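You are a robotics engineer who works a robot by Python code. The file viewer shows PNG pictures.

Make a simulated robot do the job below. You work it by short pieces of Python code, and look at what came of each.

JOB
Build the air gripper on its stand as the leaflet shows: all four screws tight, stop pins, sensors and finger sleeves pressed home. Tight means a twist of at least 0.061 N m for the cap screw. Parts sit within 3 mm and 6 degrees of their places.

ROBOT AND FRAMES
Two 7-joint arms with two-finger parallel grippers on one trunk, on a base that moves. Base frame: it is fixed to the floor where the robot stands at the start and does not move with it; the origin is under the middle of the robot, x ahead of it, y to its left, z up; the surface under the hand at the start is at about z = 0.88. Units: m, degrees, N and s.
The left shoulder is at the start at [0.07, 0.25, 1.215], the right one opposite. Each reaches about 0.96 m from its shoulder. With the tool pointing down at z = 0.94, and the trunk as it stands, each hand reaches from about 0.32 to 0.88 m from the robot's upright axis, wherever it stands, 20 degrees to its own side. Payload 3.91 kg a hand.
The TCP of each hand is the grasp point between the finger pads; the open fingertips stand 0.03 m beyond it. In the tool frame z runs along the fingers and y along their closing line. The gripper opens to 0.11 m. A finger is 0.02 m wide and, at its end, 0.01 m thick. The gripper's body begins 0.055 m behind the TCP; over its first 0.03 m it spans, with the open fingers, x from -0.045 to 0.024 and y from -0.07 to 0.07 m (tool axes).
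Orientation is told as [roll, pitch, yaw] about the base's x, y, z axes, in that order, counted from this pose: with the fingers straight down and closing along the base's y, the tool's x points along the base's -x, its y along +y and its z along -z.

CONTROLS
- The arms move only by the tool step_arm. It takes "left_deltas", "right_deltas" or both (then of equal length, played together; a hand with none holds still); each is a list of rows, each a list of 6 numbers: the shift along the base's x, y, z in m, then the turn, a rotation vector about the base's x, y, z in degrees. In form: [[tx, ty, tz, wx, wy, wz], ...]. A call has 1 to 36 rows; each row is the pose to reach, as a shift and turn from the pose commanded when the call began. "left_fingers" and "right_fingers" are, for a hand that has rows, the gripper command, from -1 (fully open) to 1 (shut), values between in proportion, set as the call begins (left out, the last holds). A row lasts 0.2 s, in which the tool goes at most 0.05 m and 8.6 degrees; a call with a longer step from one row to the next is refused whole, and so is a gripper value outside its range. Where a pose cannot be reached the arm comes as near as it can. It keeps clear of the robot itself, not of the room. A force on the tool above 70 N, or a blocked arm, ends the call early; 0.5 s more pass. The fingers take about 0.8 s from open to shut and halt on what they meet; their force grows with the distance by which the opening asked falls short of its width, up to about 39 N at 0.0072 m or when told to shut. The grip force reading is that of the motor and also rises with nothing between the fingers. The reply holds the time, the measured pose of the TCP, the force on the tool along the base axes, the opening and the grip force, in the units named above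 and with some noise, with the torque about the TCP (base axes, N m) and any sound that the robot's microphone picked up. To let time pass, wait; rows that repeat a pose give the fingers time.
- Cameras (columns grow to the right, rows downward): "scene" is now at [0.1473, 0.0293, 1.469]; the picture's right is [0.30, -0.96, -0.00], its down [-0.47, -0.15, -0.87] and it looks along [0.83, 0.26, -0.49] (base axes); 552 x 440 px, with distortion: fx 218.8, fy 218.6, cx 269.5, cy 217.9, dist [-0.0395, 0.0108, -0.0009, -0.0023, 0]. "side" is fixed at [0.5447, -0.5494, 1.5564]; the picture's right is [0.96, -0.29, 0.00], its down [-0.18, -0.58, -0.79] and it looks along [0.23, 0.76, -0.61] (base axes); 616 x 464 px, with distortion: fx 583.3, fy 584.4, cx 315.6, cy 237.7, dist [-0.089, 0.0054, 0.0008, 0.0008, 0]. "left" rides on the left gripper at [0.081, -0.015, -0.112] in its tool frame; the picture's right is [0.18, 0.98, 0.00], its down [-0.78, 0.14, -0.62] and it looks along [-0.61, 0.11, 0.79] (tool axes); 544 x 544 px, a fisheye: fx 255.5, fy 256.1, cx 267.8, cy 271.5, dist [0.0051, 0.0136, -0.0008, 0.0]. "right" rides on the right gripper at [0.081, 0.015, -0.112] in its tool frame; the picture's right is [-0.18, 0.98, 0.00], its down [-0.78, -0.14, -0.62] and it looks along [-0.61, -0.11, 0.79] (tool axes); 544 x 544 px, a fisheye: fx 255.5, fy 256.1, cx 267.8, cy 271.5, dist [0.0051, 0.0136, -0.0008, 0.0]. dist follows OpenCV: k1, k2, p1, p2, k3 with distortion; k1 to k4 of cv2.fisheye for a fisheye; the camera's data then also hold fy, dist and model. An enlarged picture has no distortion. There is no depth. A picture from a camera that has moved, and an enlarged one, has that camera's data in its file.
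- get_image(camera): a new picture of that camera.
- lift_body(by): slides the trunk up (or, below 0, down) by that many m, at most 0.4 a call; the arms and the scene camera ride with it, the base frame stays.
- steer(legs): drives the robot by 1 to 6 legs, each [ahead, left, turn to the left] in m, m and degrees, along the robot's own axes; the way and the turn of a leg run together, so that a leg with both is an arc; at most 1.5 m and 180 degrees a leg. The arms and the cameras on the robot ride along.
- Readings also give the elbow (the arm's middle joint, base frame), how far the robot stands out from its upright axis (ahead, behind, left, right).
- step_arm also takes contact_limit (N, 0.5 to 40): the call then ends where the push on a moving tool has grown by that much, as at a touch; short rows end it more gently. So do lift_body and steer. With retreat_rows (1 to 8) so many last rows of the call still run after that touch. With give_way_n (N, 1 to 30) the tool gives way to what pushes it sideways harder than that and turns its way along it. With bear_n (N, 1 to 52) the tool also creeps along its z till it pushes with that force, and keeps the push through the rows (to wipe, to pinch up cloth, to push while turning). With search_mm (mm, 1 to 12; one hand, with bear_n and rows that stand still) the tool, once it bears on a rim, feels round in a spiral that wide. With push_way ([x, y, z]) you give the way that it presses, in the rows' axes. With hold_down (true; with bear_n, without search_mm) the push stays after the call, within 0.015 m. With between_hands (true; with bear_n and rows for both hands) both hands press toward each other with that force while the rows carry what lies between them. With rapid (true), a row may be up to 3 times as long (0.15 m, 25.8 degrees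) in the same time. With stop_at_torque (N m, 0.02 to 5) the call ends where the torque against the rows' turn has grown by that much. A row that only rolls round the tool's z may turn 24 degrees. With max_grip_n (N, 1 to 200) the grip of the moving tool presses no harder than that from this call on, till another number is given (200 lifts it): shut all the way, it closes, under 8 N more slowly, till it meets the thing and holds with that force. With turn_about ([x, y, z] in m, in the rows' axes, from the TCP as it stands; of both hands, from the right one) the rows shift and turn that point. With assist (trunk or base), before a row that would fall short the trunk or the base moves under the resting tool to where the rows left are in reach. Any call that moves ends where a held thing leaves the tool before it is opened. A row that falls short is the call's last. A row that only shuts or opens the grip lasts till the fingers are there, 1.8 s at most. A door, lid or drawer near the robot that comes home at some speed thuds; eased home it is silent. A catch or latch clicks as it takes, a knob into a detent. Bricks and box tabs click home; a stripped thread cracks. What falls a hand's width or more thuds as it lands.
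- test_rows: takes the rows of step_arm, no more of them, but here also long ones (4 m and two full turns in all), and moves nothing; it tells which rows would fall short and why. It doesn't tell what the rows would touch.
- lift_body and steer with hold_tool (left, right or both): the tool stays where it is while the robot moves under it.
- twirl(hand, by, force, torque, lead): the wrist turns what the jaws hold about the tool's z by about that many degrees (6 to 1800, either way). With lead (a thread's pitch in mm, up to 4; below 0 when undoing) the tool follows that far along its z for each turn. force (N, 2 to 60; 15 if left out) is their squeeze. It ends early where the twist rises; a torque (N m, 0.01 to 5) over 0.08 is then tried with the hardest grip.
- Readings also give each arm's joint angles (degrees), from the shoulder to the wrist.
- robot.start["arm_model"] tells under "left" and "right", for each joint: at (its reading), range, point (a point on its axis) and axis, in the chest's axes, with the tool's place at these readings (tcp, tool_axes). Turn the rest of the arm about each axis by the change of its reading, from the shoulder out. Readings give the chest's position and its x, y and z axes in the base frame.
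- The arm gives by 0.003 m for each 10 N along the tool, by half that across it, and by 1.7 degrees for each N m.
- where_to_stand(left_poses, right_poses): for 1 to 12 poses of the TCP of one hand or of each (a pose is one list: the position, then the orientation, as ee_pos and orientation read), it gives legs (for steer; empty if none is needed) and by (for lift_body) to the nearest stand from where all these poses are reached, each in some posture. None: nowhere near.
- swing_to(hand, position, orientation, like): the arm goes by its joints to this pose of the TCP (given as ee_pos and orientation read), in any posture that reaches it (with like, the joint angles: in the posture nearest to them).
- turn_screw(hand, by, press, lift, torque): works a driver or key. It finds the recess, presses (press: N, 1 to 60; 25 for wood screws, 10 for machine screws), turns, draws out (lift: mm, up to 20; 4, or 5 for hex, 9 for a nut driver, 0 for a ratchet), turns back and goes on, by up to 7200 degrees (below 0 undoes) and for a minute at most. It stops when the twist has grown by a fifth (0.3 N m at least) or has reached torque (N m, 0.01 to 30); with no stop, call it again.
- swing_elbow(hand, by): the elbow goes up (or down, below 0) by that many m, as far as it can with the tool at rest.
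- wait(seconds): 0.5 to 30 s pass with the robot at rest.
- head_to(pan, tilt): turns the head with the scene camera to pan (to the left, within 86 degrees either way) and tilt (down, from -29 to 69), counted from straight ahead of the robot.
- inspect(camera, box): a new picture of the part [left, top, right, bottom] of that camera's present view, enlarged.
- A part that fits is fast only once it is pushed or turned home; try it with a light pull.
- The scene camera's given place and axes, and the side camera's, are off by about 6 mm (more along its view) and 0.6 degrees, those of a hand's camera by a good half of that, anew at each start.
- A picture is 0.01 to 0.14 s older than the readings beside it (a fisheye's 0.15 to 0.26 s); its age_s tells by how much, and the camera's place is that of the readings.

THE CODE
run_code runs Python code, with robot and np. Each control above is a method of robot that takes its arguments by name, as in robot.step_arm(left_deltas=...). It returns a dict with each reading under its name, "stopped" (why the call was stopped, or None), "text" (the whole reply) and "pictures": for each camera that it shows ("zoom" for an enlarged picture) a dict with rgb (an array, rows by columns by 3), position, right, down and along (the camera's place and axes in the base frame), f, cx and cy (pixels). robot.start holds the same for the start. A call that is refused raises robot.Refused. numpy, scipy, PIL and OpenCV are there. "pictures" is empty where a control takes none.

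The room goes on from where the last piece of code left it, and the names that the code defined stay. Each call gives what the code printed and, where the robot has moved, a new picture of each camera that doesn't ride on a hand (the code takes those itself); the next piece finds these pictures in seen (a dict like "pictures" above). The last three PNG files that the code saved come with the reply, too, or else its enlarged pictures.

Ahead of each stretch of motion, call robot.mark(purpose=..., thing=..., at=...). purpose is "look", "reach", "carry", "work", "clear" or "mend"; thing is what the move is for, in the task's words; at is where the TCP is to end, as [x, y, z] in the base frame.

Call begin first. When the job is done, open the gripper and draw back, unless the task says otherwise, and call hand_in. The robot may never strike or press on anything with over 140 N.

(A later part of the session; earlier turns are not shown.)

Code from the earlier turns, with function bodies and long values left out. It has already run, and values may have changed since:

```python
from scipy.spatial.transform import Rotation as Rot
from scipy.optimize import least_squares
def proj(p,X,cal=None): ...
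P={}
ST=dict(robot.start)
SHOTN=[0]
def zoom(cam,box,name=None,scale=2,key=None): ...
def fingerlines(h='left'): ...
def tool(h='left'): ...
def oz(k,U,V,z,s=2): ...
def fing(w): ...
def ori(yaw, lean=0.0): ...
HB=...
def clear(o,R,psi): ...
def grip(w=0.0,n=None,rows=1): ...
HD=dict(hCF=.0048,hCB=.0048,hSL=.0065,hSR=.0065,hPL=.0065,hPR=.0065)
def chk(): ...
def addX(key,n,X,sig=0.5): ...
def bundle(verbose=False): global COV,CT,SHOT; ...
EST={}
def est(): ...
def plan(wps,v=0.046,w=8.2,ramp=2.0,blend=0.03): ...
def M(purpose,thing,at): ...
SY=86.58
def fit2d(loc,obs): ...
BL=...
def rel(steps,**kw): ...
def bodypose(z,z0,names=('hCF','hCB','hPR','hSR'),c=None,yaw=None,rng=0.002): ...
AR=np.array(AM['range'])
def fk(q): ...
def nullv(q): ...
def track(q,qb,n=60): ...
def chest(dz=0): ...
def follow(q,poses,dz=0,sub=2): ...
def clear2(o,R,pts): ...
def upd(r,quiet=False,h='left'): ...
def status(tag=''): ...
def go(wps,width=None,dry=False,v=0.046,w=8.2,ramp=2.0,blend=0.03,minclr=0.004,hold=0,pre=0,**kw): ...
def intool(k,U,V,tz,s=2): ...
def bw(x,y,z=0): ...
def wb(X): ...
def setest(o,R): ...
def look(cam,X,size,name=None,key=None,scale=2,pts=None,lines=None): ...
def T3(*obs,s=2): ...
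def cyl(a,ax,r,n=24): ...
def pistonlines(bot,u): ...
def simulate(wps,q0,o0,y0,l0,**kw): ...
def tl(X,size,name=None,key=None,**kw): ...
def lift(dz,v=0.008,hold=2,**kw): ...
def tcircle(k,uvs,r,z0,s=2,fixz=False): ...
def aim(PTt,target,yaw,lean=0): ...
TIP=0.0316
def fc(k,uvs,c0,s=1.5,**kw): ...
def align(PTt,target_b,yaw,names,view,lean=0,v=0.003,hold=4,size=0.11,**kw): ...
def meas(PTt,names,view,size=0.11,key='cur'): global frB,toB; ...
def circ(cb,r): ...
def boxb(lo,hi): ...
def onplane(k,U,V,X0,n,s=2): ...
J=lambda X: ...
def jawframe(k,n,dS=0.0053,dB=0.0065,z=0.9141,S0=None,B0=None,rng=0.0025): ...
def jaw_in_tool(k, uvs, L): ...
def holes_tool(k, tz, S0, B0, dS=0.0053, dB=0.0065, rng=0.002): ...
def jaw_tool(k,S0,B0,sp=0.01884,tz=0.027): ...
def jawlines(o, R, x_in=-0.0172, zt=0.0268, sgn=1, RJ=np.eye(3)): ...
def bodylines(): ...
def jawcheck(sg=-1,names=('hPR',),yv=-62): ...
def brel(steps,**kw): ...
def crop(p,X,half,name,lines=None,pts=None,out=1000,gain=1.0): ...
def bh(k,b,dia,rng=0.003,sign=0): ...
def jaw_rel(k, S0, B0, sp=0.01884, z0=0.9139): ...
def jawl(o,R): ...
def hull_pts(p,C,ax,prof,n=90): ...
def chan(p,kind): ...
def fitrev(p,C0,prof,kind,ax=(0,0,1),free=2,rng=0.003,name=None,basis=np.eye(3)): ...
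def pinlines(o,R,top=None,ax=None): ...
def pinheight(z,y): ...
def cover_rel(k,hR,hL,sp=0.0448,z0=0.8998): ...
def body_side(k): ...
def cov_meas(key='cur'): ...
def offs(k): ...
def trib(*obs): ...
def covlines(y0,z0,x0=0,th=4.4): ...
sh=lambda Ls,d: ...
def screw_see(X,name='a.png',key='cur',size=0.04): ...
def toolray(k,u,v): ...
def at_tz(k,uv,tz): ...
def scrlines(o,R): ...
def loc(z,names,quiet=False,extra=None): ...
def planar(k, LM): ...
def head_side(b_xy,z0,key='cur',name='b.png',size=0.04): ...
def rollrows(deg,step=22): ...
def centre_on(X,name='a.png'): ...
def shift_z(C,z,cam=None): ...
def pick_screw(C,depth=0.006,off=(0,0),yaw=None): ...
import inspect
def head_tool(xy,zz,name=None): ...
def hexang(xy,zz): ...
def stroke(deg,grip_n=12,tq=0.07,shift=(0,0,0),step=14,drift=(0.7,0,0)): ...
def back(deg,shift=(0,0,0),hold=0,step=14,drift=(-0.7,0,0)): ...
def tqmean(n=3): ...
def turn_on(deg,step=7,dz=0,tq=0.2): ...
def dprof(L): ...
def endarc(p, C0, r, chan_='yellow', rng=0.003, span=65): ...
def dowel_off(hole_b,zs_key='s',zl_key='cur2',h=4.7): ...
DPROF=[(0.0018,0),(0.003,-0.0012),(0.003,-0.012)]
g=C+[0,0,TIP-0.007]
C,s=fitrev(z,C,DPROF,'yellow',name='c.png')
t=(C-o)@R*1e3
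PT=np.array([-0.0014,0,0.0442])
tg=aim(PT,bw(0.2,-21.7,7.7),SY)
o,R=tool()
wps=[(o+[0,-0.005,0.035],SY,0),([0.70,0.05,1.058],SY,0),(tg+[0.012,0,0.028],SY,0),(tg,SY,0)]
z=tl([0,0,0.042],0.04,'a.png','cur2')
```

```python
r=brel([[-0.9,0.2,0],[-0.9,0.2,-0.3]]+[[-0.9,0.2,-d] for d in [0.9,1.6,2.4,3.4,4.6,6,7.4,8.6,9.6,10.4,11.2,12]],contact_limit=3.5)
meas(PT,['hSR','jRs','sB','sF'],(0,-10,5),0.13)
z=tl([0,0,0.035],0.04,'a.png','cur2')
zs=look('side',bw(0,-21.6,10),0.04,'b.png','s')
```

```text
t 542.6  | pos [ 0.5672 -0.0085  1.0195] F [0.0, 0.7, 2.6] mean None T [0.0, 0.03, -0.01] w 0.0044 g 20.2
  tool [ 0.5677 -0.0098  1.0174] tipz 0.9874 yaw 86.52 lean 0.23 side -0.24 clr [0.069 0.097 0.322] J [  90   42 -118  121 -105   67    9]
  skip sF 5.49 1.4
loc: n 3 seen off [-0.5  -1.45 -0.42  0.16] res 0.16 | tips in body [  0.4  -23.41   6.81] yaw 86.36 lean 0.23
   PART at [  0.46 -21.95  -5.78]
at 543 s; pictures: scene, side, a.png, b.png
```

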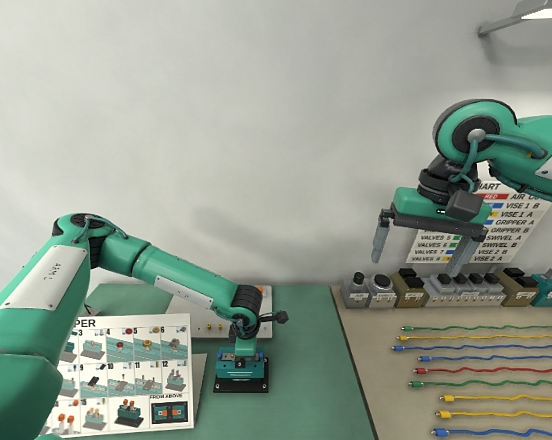

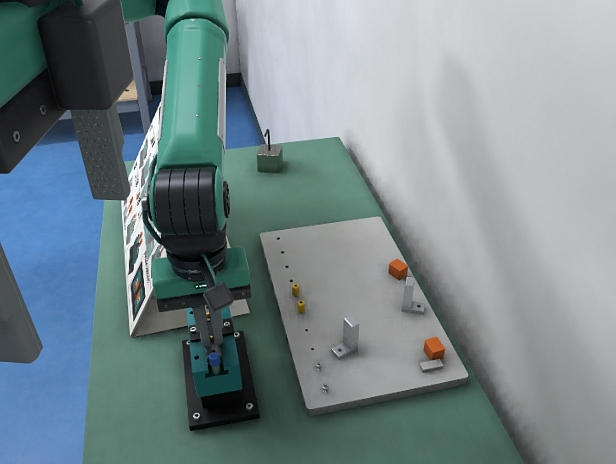

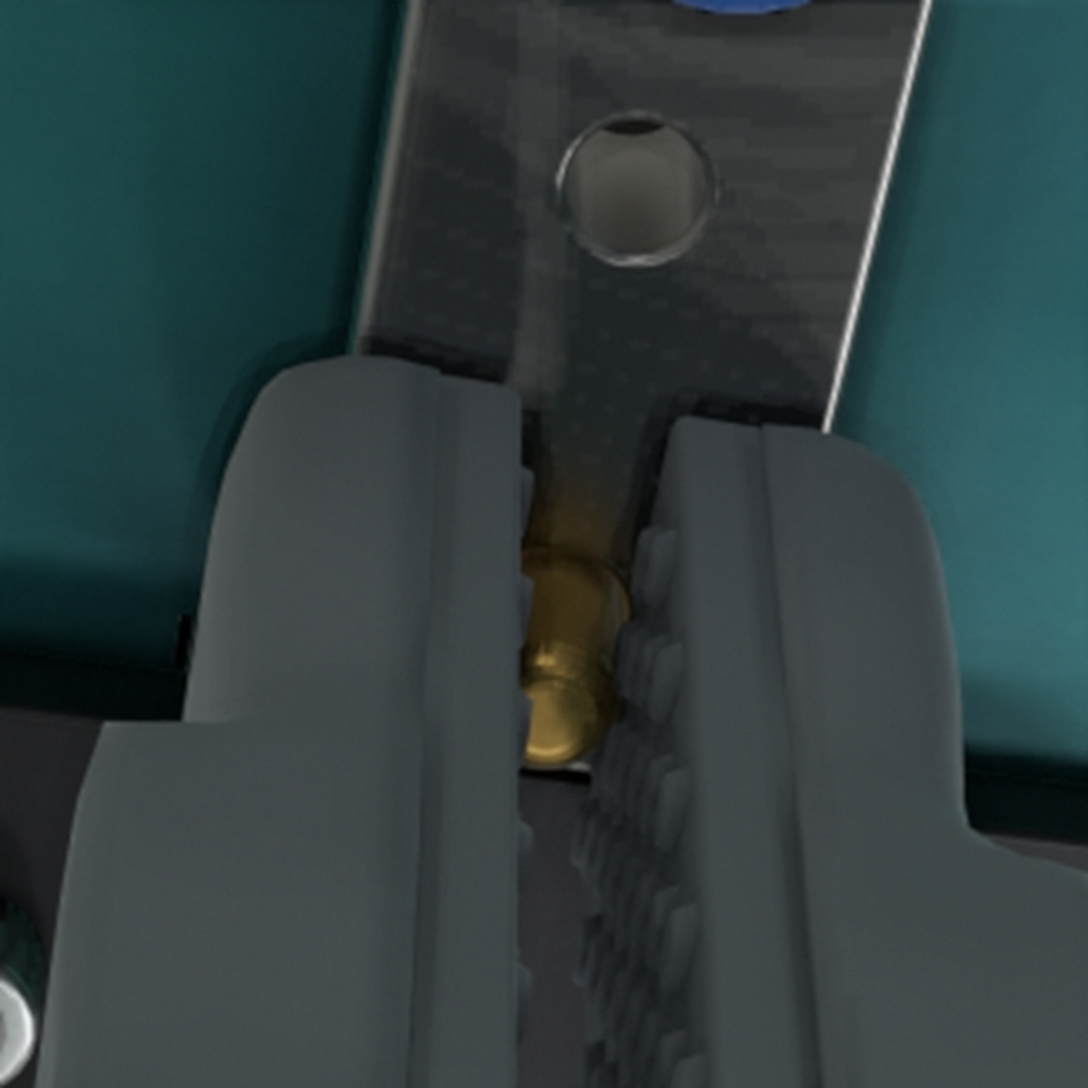

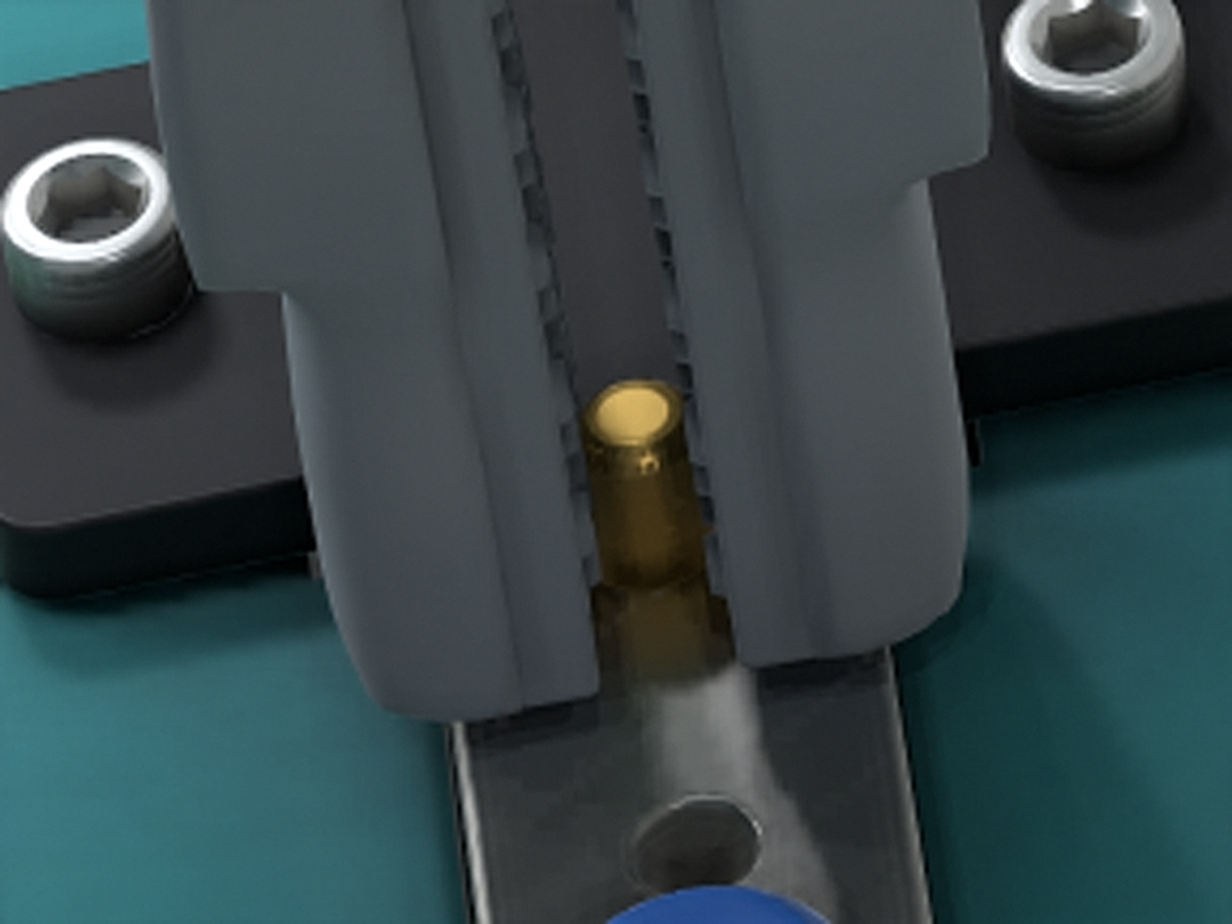

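```python
look('side',[0.762,0.003,0.92],0.085,'a.png','s_f1')
look('side',[0.888,0.055,0.92],0.085,'b.png','s_f2')
look('right',[0.82,0.03,0.92],0.24,'c.png','r_f')
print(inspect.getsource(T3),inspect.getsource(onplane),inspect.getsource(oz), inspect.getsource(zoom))
```

```text
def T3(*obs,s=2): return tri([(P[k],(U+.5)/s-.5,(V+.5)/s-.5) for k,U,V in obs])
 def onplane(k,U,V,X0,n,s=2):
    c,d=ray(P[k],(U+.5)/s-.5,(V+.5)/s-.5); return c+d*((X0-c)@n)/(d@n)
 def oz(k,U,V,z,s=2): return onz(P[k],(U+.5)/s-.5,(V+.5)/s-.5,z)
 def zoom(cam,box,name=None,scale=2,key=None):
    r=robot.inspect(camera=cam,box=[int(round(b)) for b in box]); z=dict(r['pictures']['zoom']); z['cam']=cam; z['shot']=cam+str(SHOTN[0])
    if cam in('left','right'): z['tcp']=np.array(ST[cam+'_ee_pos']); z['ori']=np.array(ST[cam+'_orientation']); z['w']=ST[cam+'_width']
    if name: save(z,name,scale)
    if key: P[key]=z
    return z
at 543 s; pictures: a.png, b.png, c.png
```

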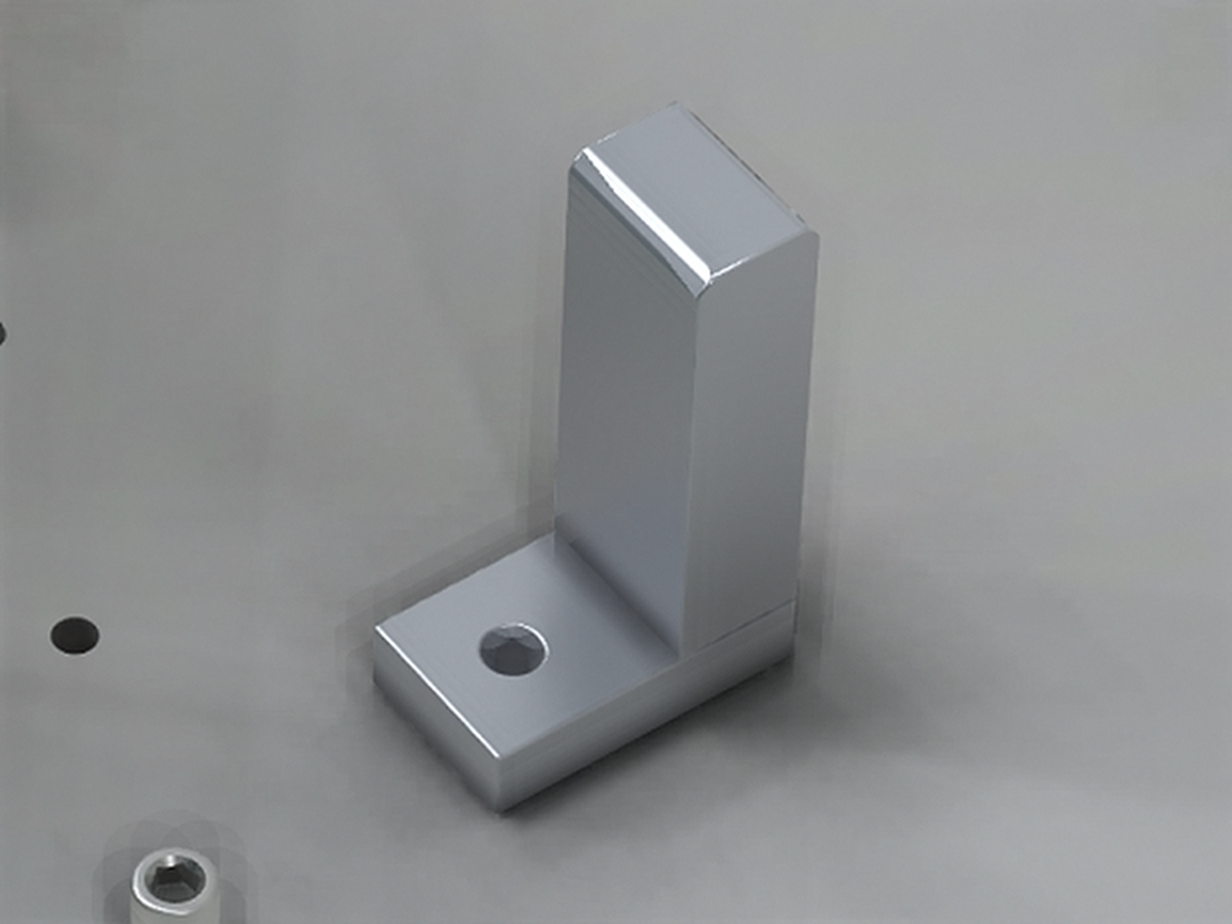

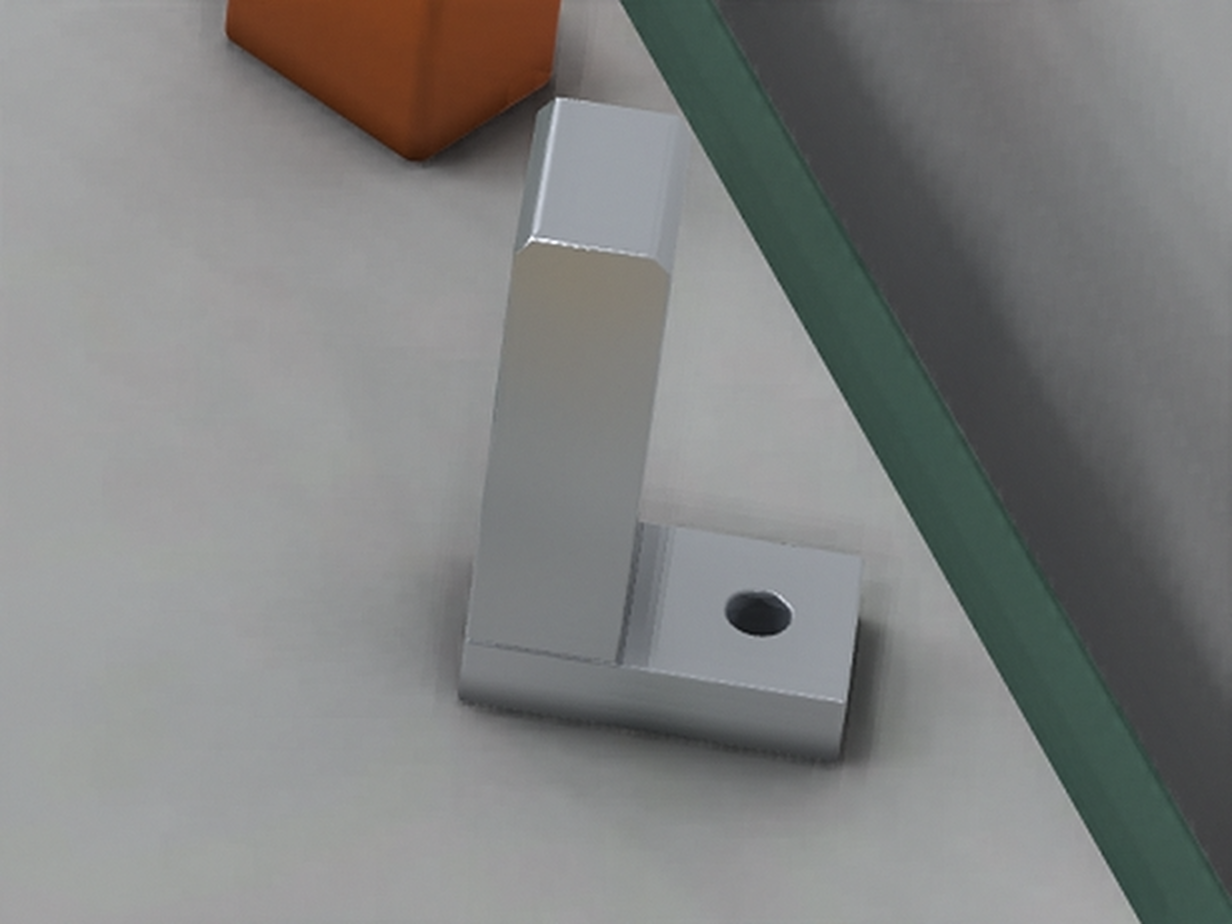

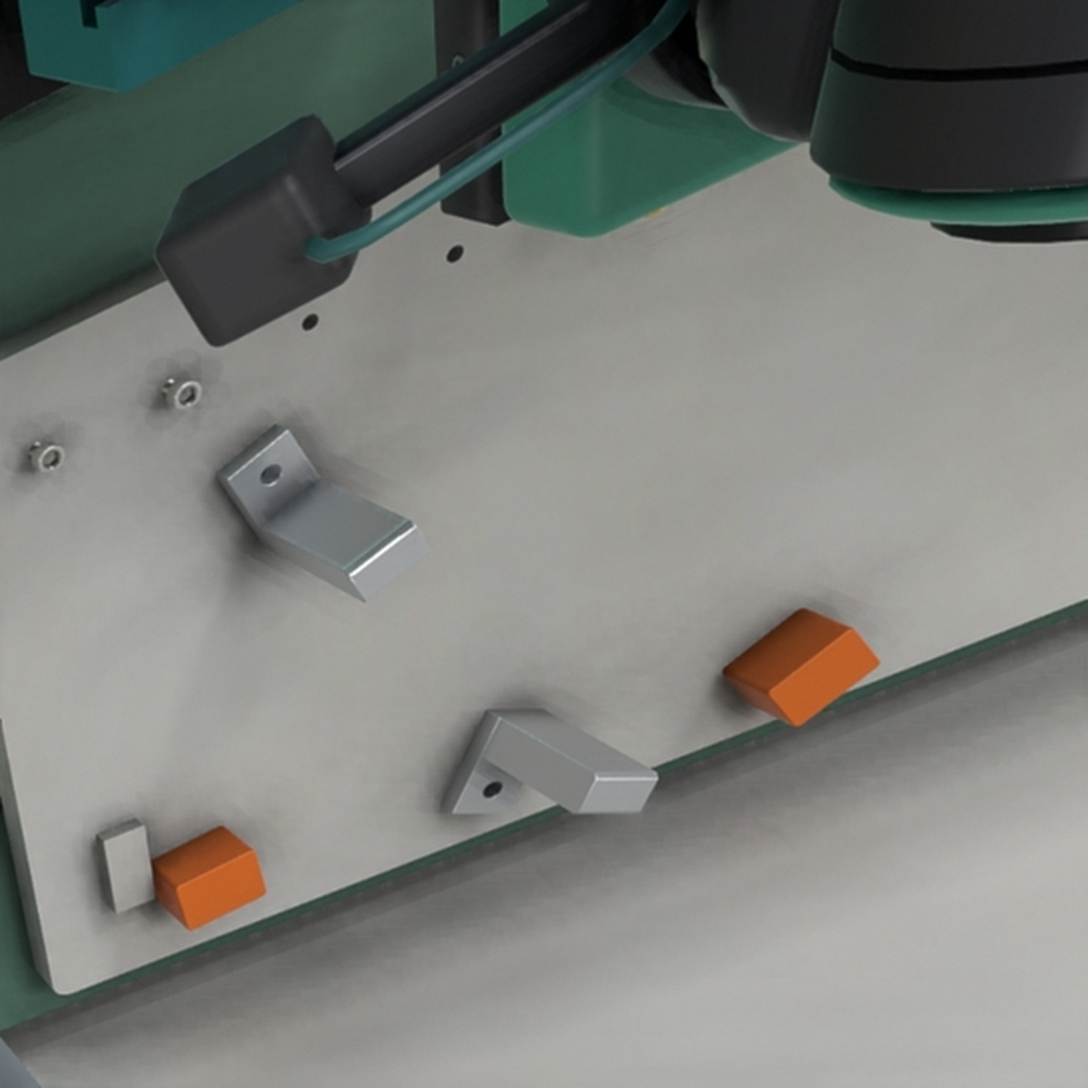

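```python
def Rz(a): return Rot.from_euler('z',a,degrees=True).as_matrix()
def fpts(d):
    T,Wd,Lo,hf,H,c,uh=d; t=T/2; w=Wd/2
    return dict(oT=lambda s:(Lo,s*w,hf),oB=lambda s:(Lo,s*w,0),iB=lambda s:(-t,s*w,0),iT=lambda s:(-t,s*w,hf),j=lambda s:(t,s*w,hf),co=lambda s:(t,s*w,H-c),ci=lambda s:(-t,s*w,H-c),to=lambda s:(t-c,s*w,H),ti=lambda s:(-t+c,s*w,H),h=lambda s:(uh,0,hf))
ob1=[('oT',-1,375,629),('oT',1,499,758),('oB',-1,374,681),('oB',1,499,813),('iB',1,795,651),('iT',1,797,599),('j',1,680,657),('j',-1,555,534),('co',1,697,297),('ci',1,820,235),('co',-1,568,170),('to',1,711,276),('ti',1,809,227),('to',-1,584,148),('ti',-1,676,102),('h',0,514,649)]
ob2=[('oT',-1,843,701),('oT',1,862,555),('oB',-1,836,758),('iB',-1,459,698),('iT',-1,466,641),('j',-1,620,663),('j',1,640,521),('ci',-1,514,254),('co',-1,668,275),('ti',-1,532,237),('to',-1,654,257),('ti',1,557,98),('to',1,675,115),('h',0,759,613)]
def res(x):
    F=fpts(x[6:]); out=[]
    for k,ob,q in (('s_f1',ob1,x[:3]),('s_f2',ob2,x[3:6])):
        X=np.array([F[n](s) for n,s,_,_ in ob])*1e-3@Rz(q[2]).T+[q[0],q[1],0.8952]
        out+=list(((proj(P[k],X)+.5)*2-.5-np.array([o[2:] for o in ob])).ravel())
    return np.array(out)
q=least_squares(res,[0.767,0.005,200,0.884,0.06,-30,14,20,27,7,52,1.5,19],x_scale=[1e-3,1e-3,1,1e-3,1e-3,1]+[1]*7); print(q.x[:6],q.x[6:].round(2),np.abs(q.fun).max(),q.fun.std())
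F1=q.x[:3].copy(); F2=q.x[3:6].copy(); FD=q.x[6:].copy()
```

```text
[  0.7683   0.0036 197.9694   0.8844   0.0582 -29.8005] [13.99 19.47 27.77  7.49 57.46  1.67 18.97] 4.109012664902821 1.5602699313678539
at 543 s; pictures: none, as the robot has not moved
```

```python
print(HB, AR)
o,R=est()
for lean in (10,15,20):
    yw=F2[2]; top=np.array([F2[0],F2[1],0.8952+0.0575]); Rg=ori(yw,lean)
    g=top+[0,0,-0.014]-Rg[:,2]*0.019
    wps=[(o+[0,0,0.03],80,0),([0.75,0.03,1.06],20,lean*.6),(g-Rg[:,2]*0.045,yw,lean),(g,yw,lean)]
    print(lean,g); go(wps,dry=True,v=0.035,blend=[0.015,0.05,0.02])
    rows,poses,q_=plan(wps,0.035,8.2,2,0.03); f=follow(ST['left_joint angles'],poses); print(np.round(f[-1][0]))
```

```text
[([-0.012, -0.035, -0.055], [0.012, 0.035, 0.03]), ([-0.024, -0.062, -0.1], [0.024, 0.062, -0.055]), ([-0.045, -0.025, -0.11], [0, 0.025, -0.065]), ([-0.04, -0.04, -0.235], [0.04, 0.04, -0.1]), ([0.04, -0.035, -0.142], [0.112, 0.005, -0.1])] [[ -66.  170.]
 [ -23.  147.]
 [-147.  147.]
 [   2.  144.]
 [-164.  164.]
 [-115.  115.]
 [-172.  172.]]
10 [0.8816 0.0598 0.9574]
rows 18 min clr arm/hand/wall [0.076 0.073 0.034] reach 0.662 joint margin [72. 62. 28. 22. 60. 46. 13.]
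every row is in reach
[  84.   39. -116.   68.  -87.   51. -159.]
15 [0.8802 0.0606 0.9571]
rows 18 min clr arm/hand/wall [0.076 0.074 0.04 ] reach 0.647 joint margin [72. 64. 26. 22. 60. 46. 17.]
every row is in reach
[  85.   41. -118.   72.  -91.   45. -155.]
20 [0.8788 0.0614 0.9566]
rows 18 min clr arm/hand/wall [0.076 0.074 0.042] reach 0.634 joint margin [71. 65. 24. 22. 60. 45. 23.]
every row is in reach
[  86.   42. -122.   75.  -95.   39. -149.]
at 543 s; pictures: scene, side
```

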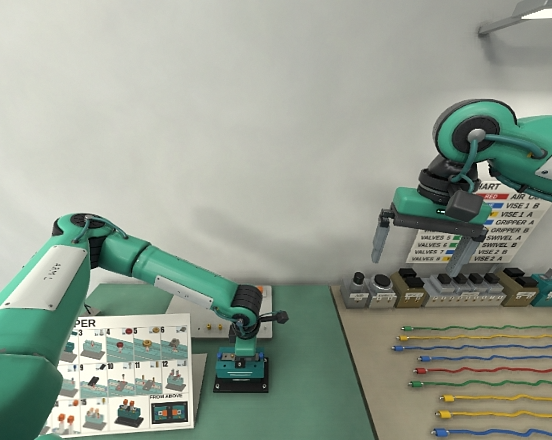

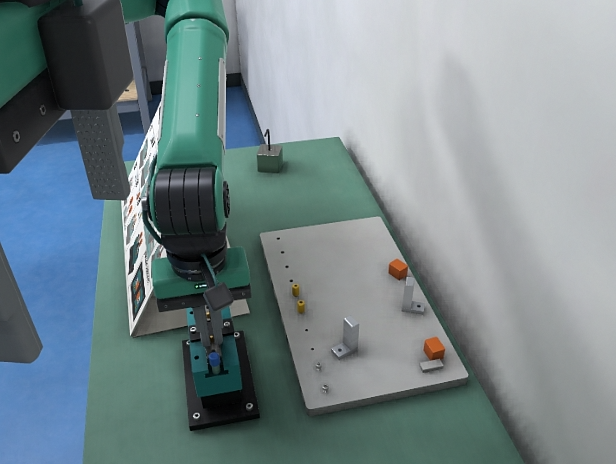

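```python
def flines(Cb,Rf,col=(255,255,0)):
    T,Wd,Lo,hf,H,c,uh=FD; t=T/2; pr=[(-t,0),(Lo,0),(Lo,hf),(t,hf),(t,H-c),(t-c,H),(-t+c,H),(-t,H-c),(-t,0)]
    f=lambda X: np.array(X)*1e-3@Rf.T+Cb
    L=[f([(u,s*Wd/2,z) for u,z in pr]) for s in (-1,1)]+[f([(u,-Wd/2,z),(u,Wd/2,z)]) for u,z in pr[:-1]]+[cyl(f([uh,0,hf]),Rf[:,2],0.003)]
    return [(l,col) for l in L]
LEAN=10; yw=F2[2]; top=np.array([F2[0],F2[1],0.8952+0.0575]); Rg=ori(yw,LEAN)
g=top+[0,0,-0.014]-Rg[:,2]*0.019
M('clear','dowel',o+[0,0,0.03]); M('reach','finger',g)
wps=[(o+[0,0,0.03],82,0),([0.75,0.03,1.06],20,6),(g+[0,0,0.055]-Rg[:,2]*0.005,yw,LEAN),(g+[0,0,0.03],yw,LEAN)]
upd(robot.step_arm(left_deltas=[[0.]*6],left_fingers=fing(0.014),max_grip_n=200),True); EST.update(n=SHOTN[0],o=o,R=R)
go(wps,width=0.033,v=0.03,ramp=3,blend=[0.015,0.05,0.02],hold=4)
Cb=np.array([F2[0],F2[1],0.8952])
z=look('left',Cb+[0,0,0.035],0.09,'a.png','cur',lines=flines(Cb,Rz(F2[2])))
zs=look('side',Cb+[0,0,0.05],0.09,'b.png','s',lines=flines(Cb,Rz(F2[2]))+fingerlines())
look('side',bw(0,0,5),0.11,'c.png','sB')
for n in ['hSL','hSR','jRs','jLs']: print(n,bh('sB',BL[n]*1e3,HD[n]))
```

```text
t 547.9  | pos [0.8814 0.0609 0.9859] F [-0.3, -0.2, 0.3] mean [0.13, -0.14, 0.32] T [0.01, 0.0, -0.01] w 0.0328 g 0.0
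  tool [0.8808 0.0599 0.9856] tipz 0.9561 yaw -29.32 lean 9.85 side -0.51 clr [0.121 0.156 0.034] J [  86   40 -114   70  -88   54 -158]
   miss mm [-0.73  0.07 -1.78]
hSL (array([-22.43,  41.79,   0.  ]), np.float64(6.5), np.float64(12.2))
hSR (array([-22.44, -42.26,   0.  ]), np.float64(6.52), np.float64(12.0))
jRs (array([  0.28, -40.31,   4.7 ]), np.float64(5.73), np.float64(10.8))
jLs (array([ 0.32, 42.43,  4.7 ]), np.float64(5.58), np.float64(11.1))
at 548 s; pictures: scene, side, a.png, b.png, c.png
```

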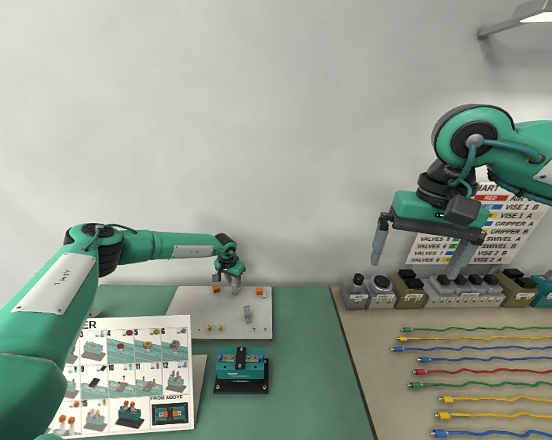

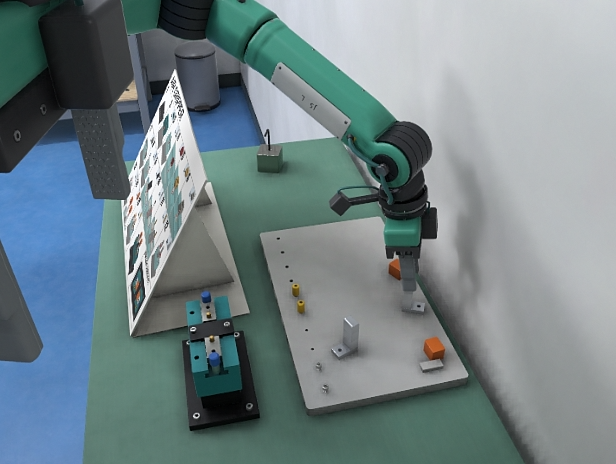

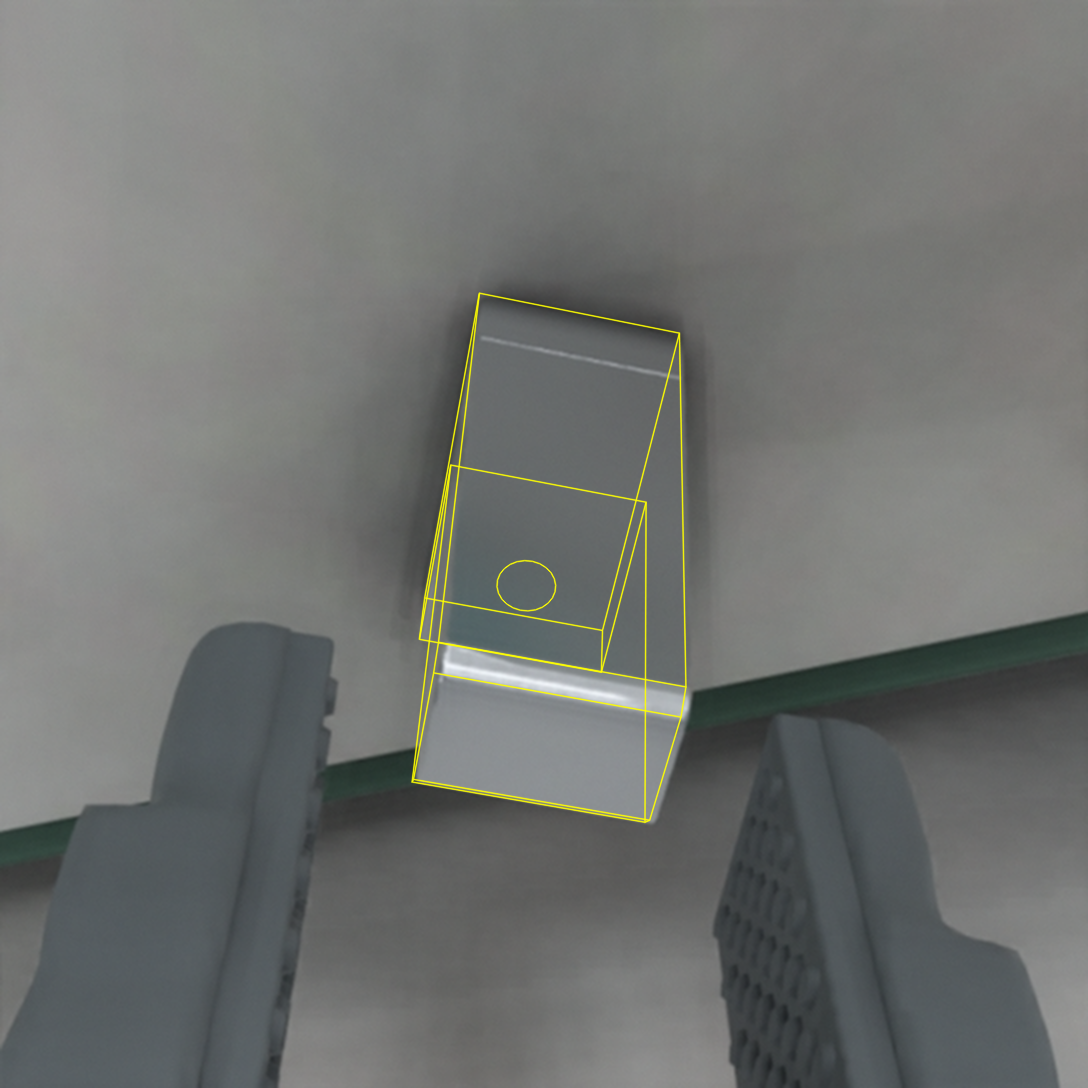

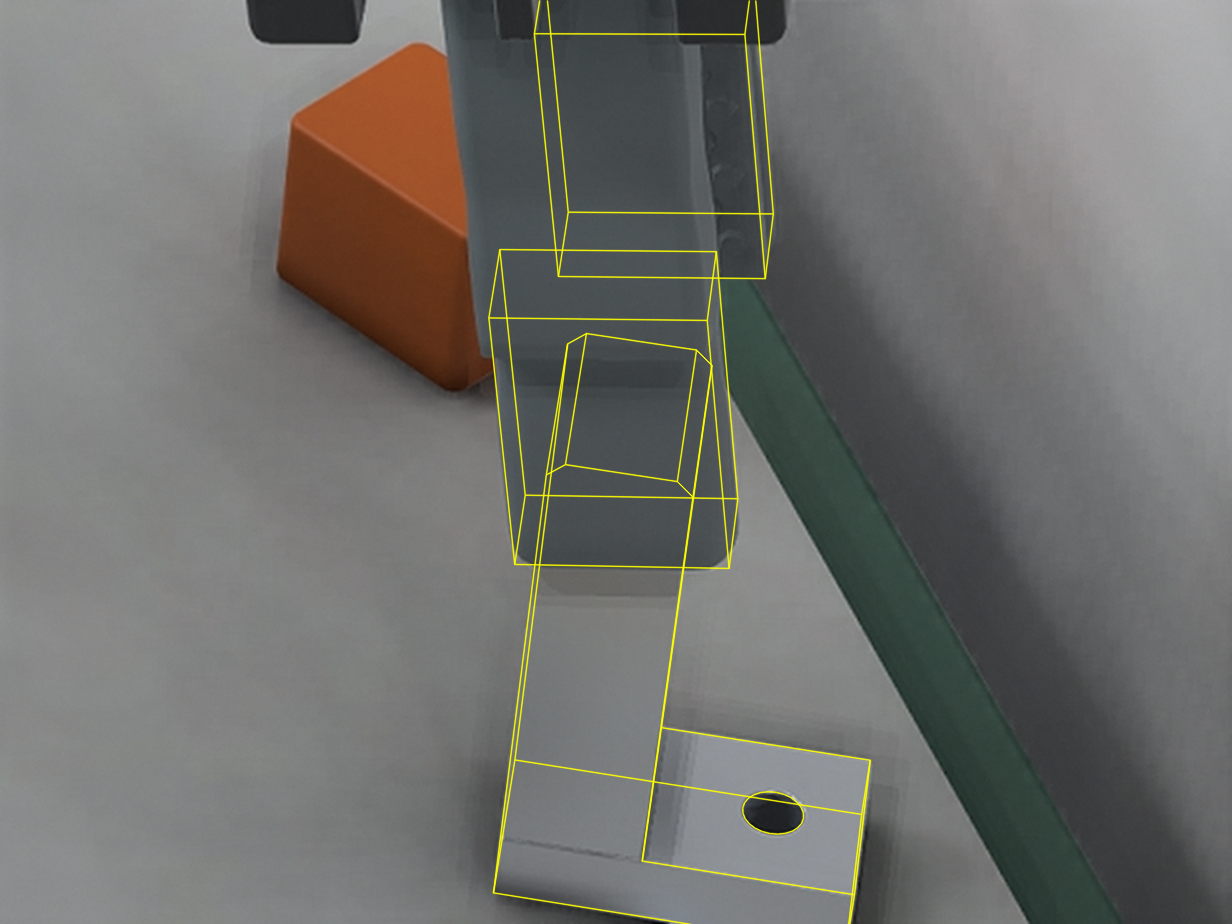

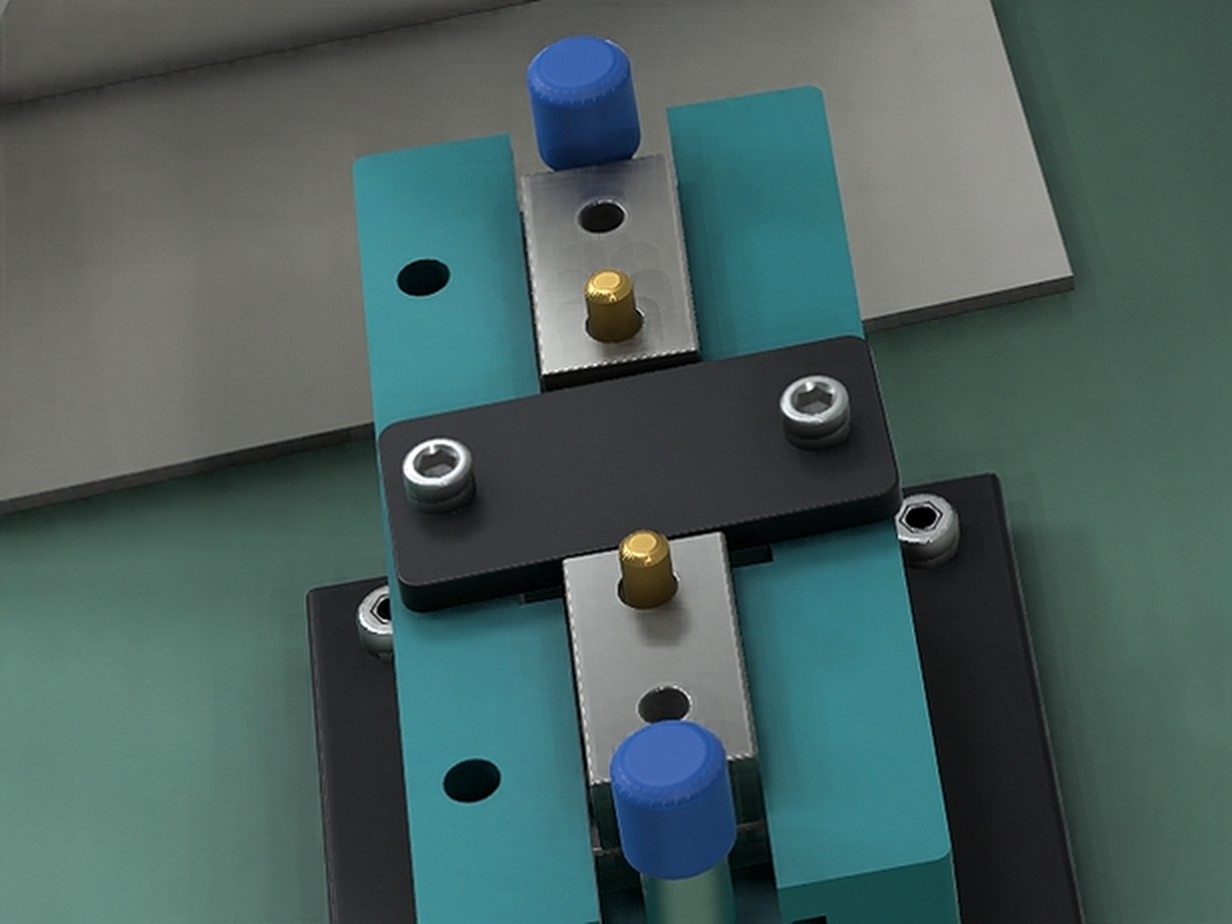

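```python
BL['jRs']=np.array([0.0003,-0.0402,0.0047]); BL['jLs']=np.array([0.0003,0.0426,0.0047])
g2=g+Rz(F2[2])@[0,-0.0004,0]
go([(g2,yw,LEAN)],v=0.009,hold=2)
z=look('left',Cb+[0,0,0.035],0.09,'c.png','cur',lines=flines(Cb,Rz(F2[2])))
o,R=tool(); print('top in tool',(top-o)@R*1e3)
grip(0,30)
o,R=tool(); FT=(Cb-o)@R; FR=R.T@Rz(F2[2]); print(FT*1e3)
M('carry','finger',bw(0,23,4.7)-ori(SY,LEAN)@FT)
lift(0.02,v=0.006,hold=2)
o,R=tool()
z=look('left',o+R@FT+[0,0,0.03],0.09,'a.png','cur',lines=flines(o+R@FT,R@FR))
zs=look('side',o+R@FT+[0,0,0.02],0.08,'b.png','s',lines=flines(o+R@FT,R@FR))
```

```text
t 549.6  | pos [0.8802 0.0594 0.9579] F [-0.2, -0.1, 0.0] mean [-0.07, 0.47, -0.3] T [0.01, 0.0, 0.02] w 0.0328 g 0.0
  tool [0.8819 0.0595 0.9567] tipz 0.9271 yaw -29.73 lean 10.04 side 0.30 clr [0.105 0.166 0.034] J [  83   39 -114   68  -89   51 -158]
   miss mm [ 0.57 -0.03 -0.74]
top in tool [-2.0555  0.1236  4.3979]
t 550.7  | pos [0.8809 0.0584 0.9579] F [-0.3, 0.8, 1.3] mean [0.18, 0.07, 0.47] T [-0.04, -0.08, 0.03] w 0.0193 g 26.5
  tool [0.8817 0.0598 0.9569] tipz 0.9273 yaw -29.83 lean 9.95 side 0.08 clr [0.105 0.165 0.034] J [  83   39 -114   68  -88   52 -159]
[ 7.4777 -0.1359 61.288 ]
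t 552.4  | pos [0.8813 0.0586 0.9765] F [-0.3, -0.1, -1.3] mean [-0.38, 0.05, -1.04] T [0.03, 0.0, 0.01] w 0.0193 g 26.7
  tool [0.882  0.0599 0.9764] tipz 0.9468 yaw -29.91 lean 10.01 side 0.09 clr [0.116 0.159 0.033] J [  84   40 -114   70  -88   53 -158]
   miss mm [ 0.34  0.03 -0.5 ]
at 552 s; pictures: scene, side, c.png, a.png, b.png
```

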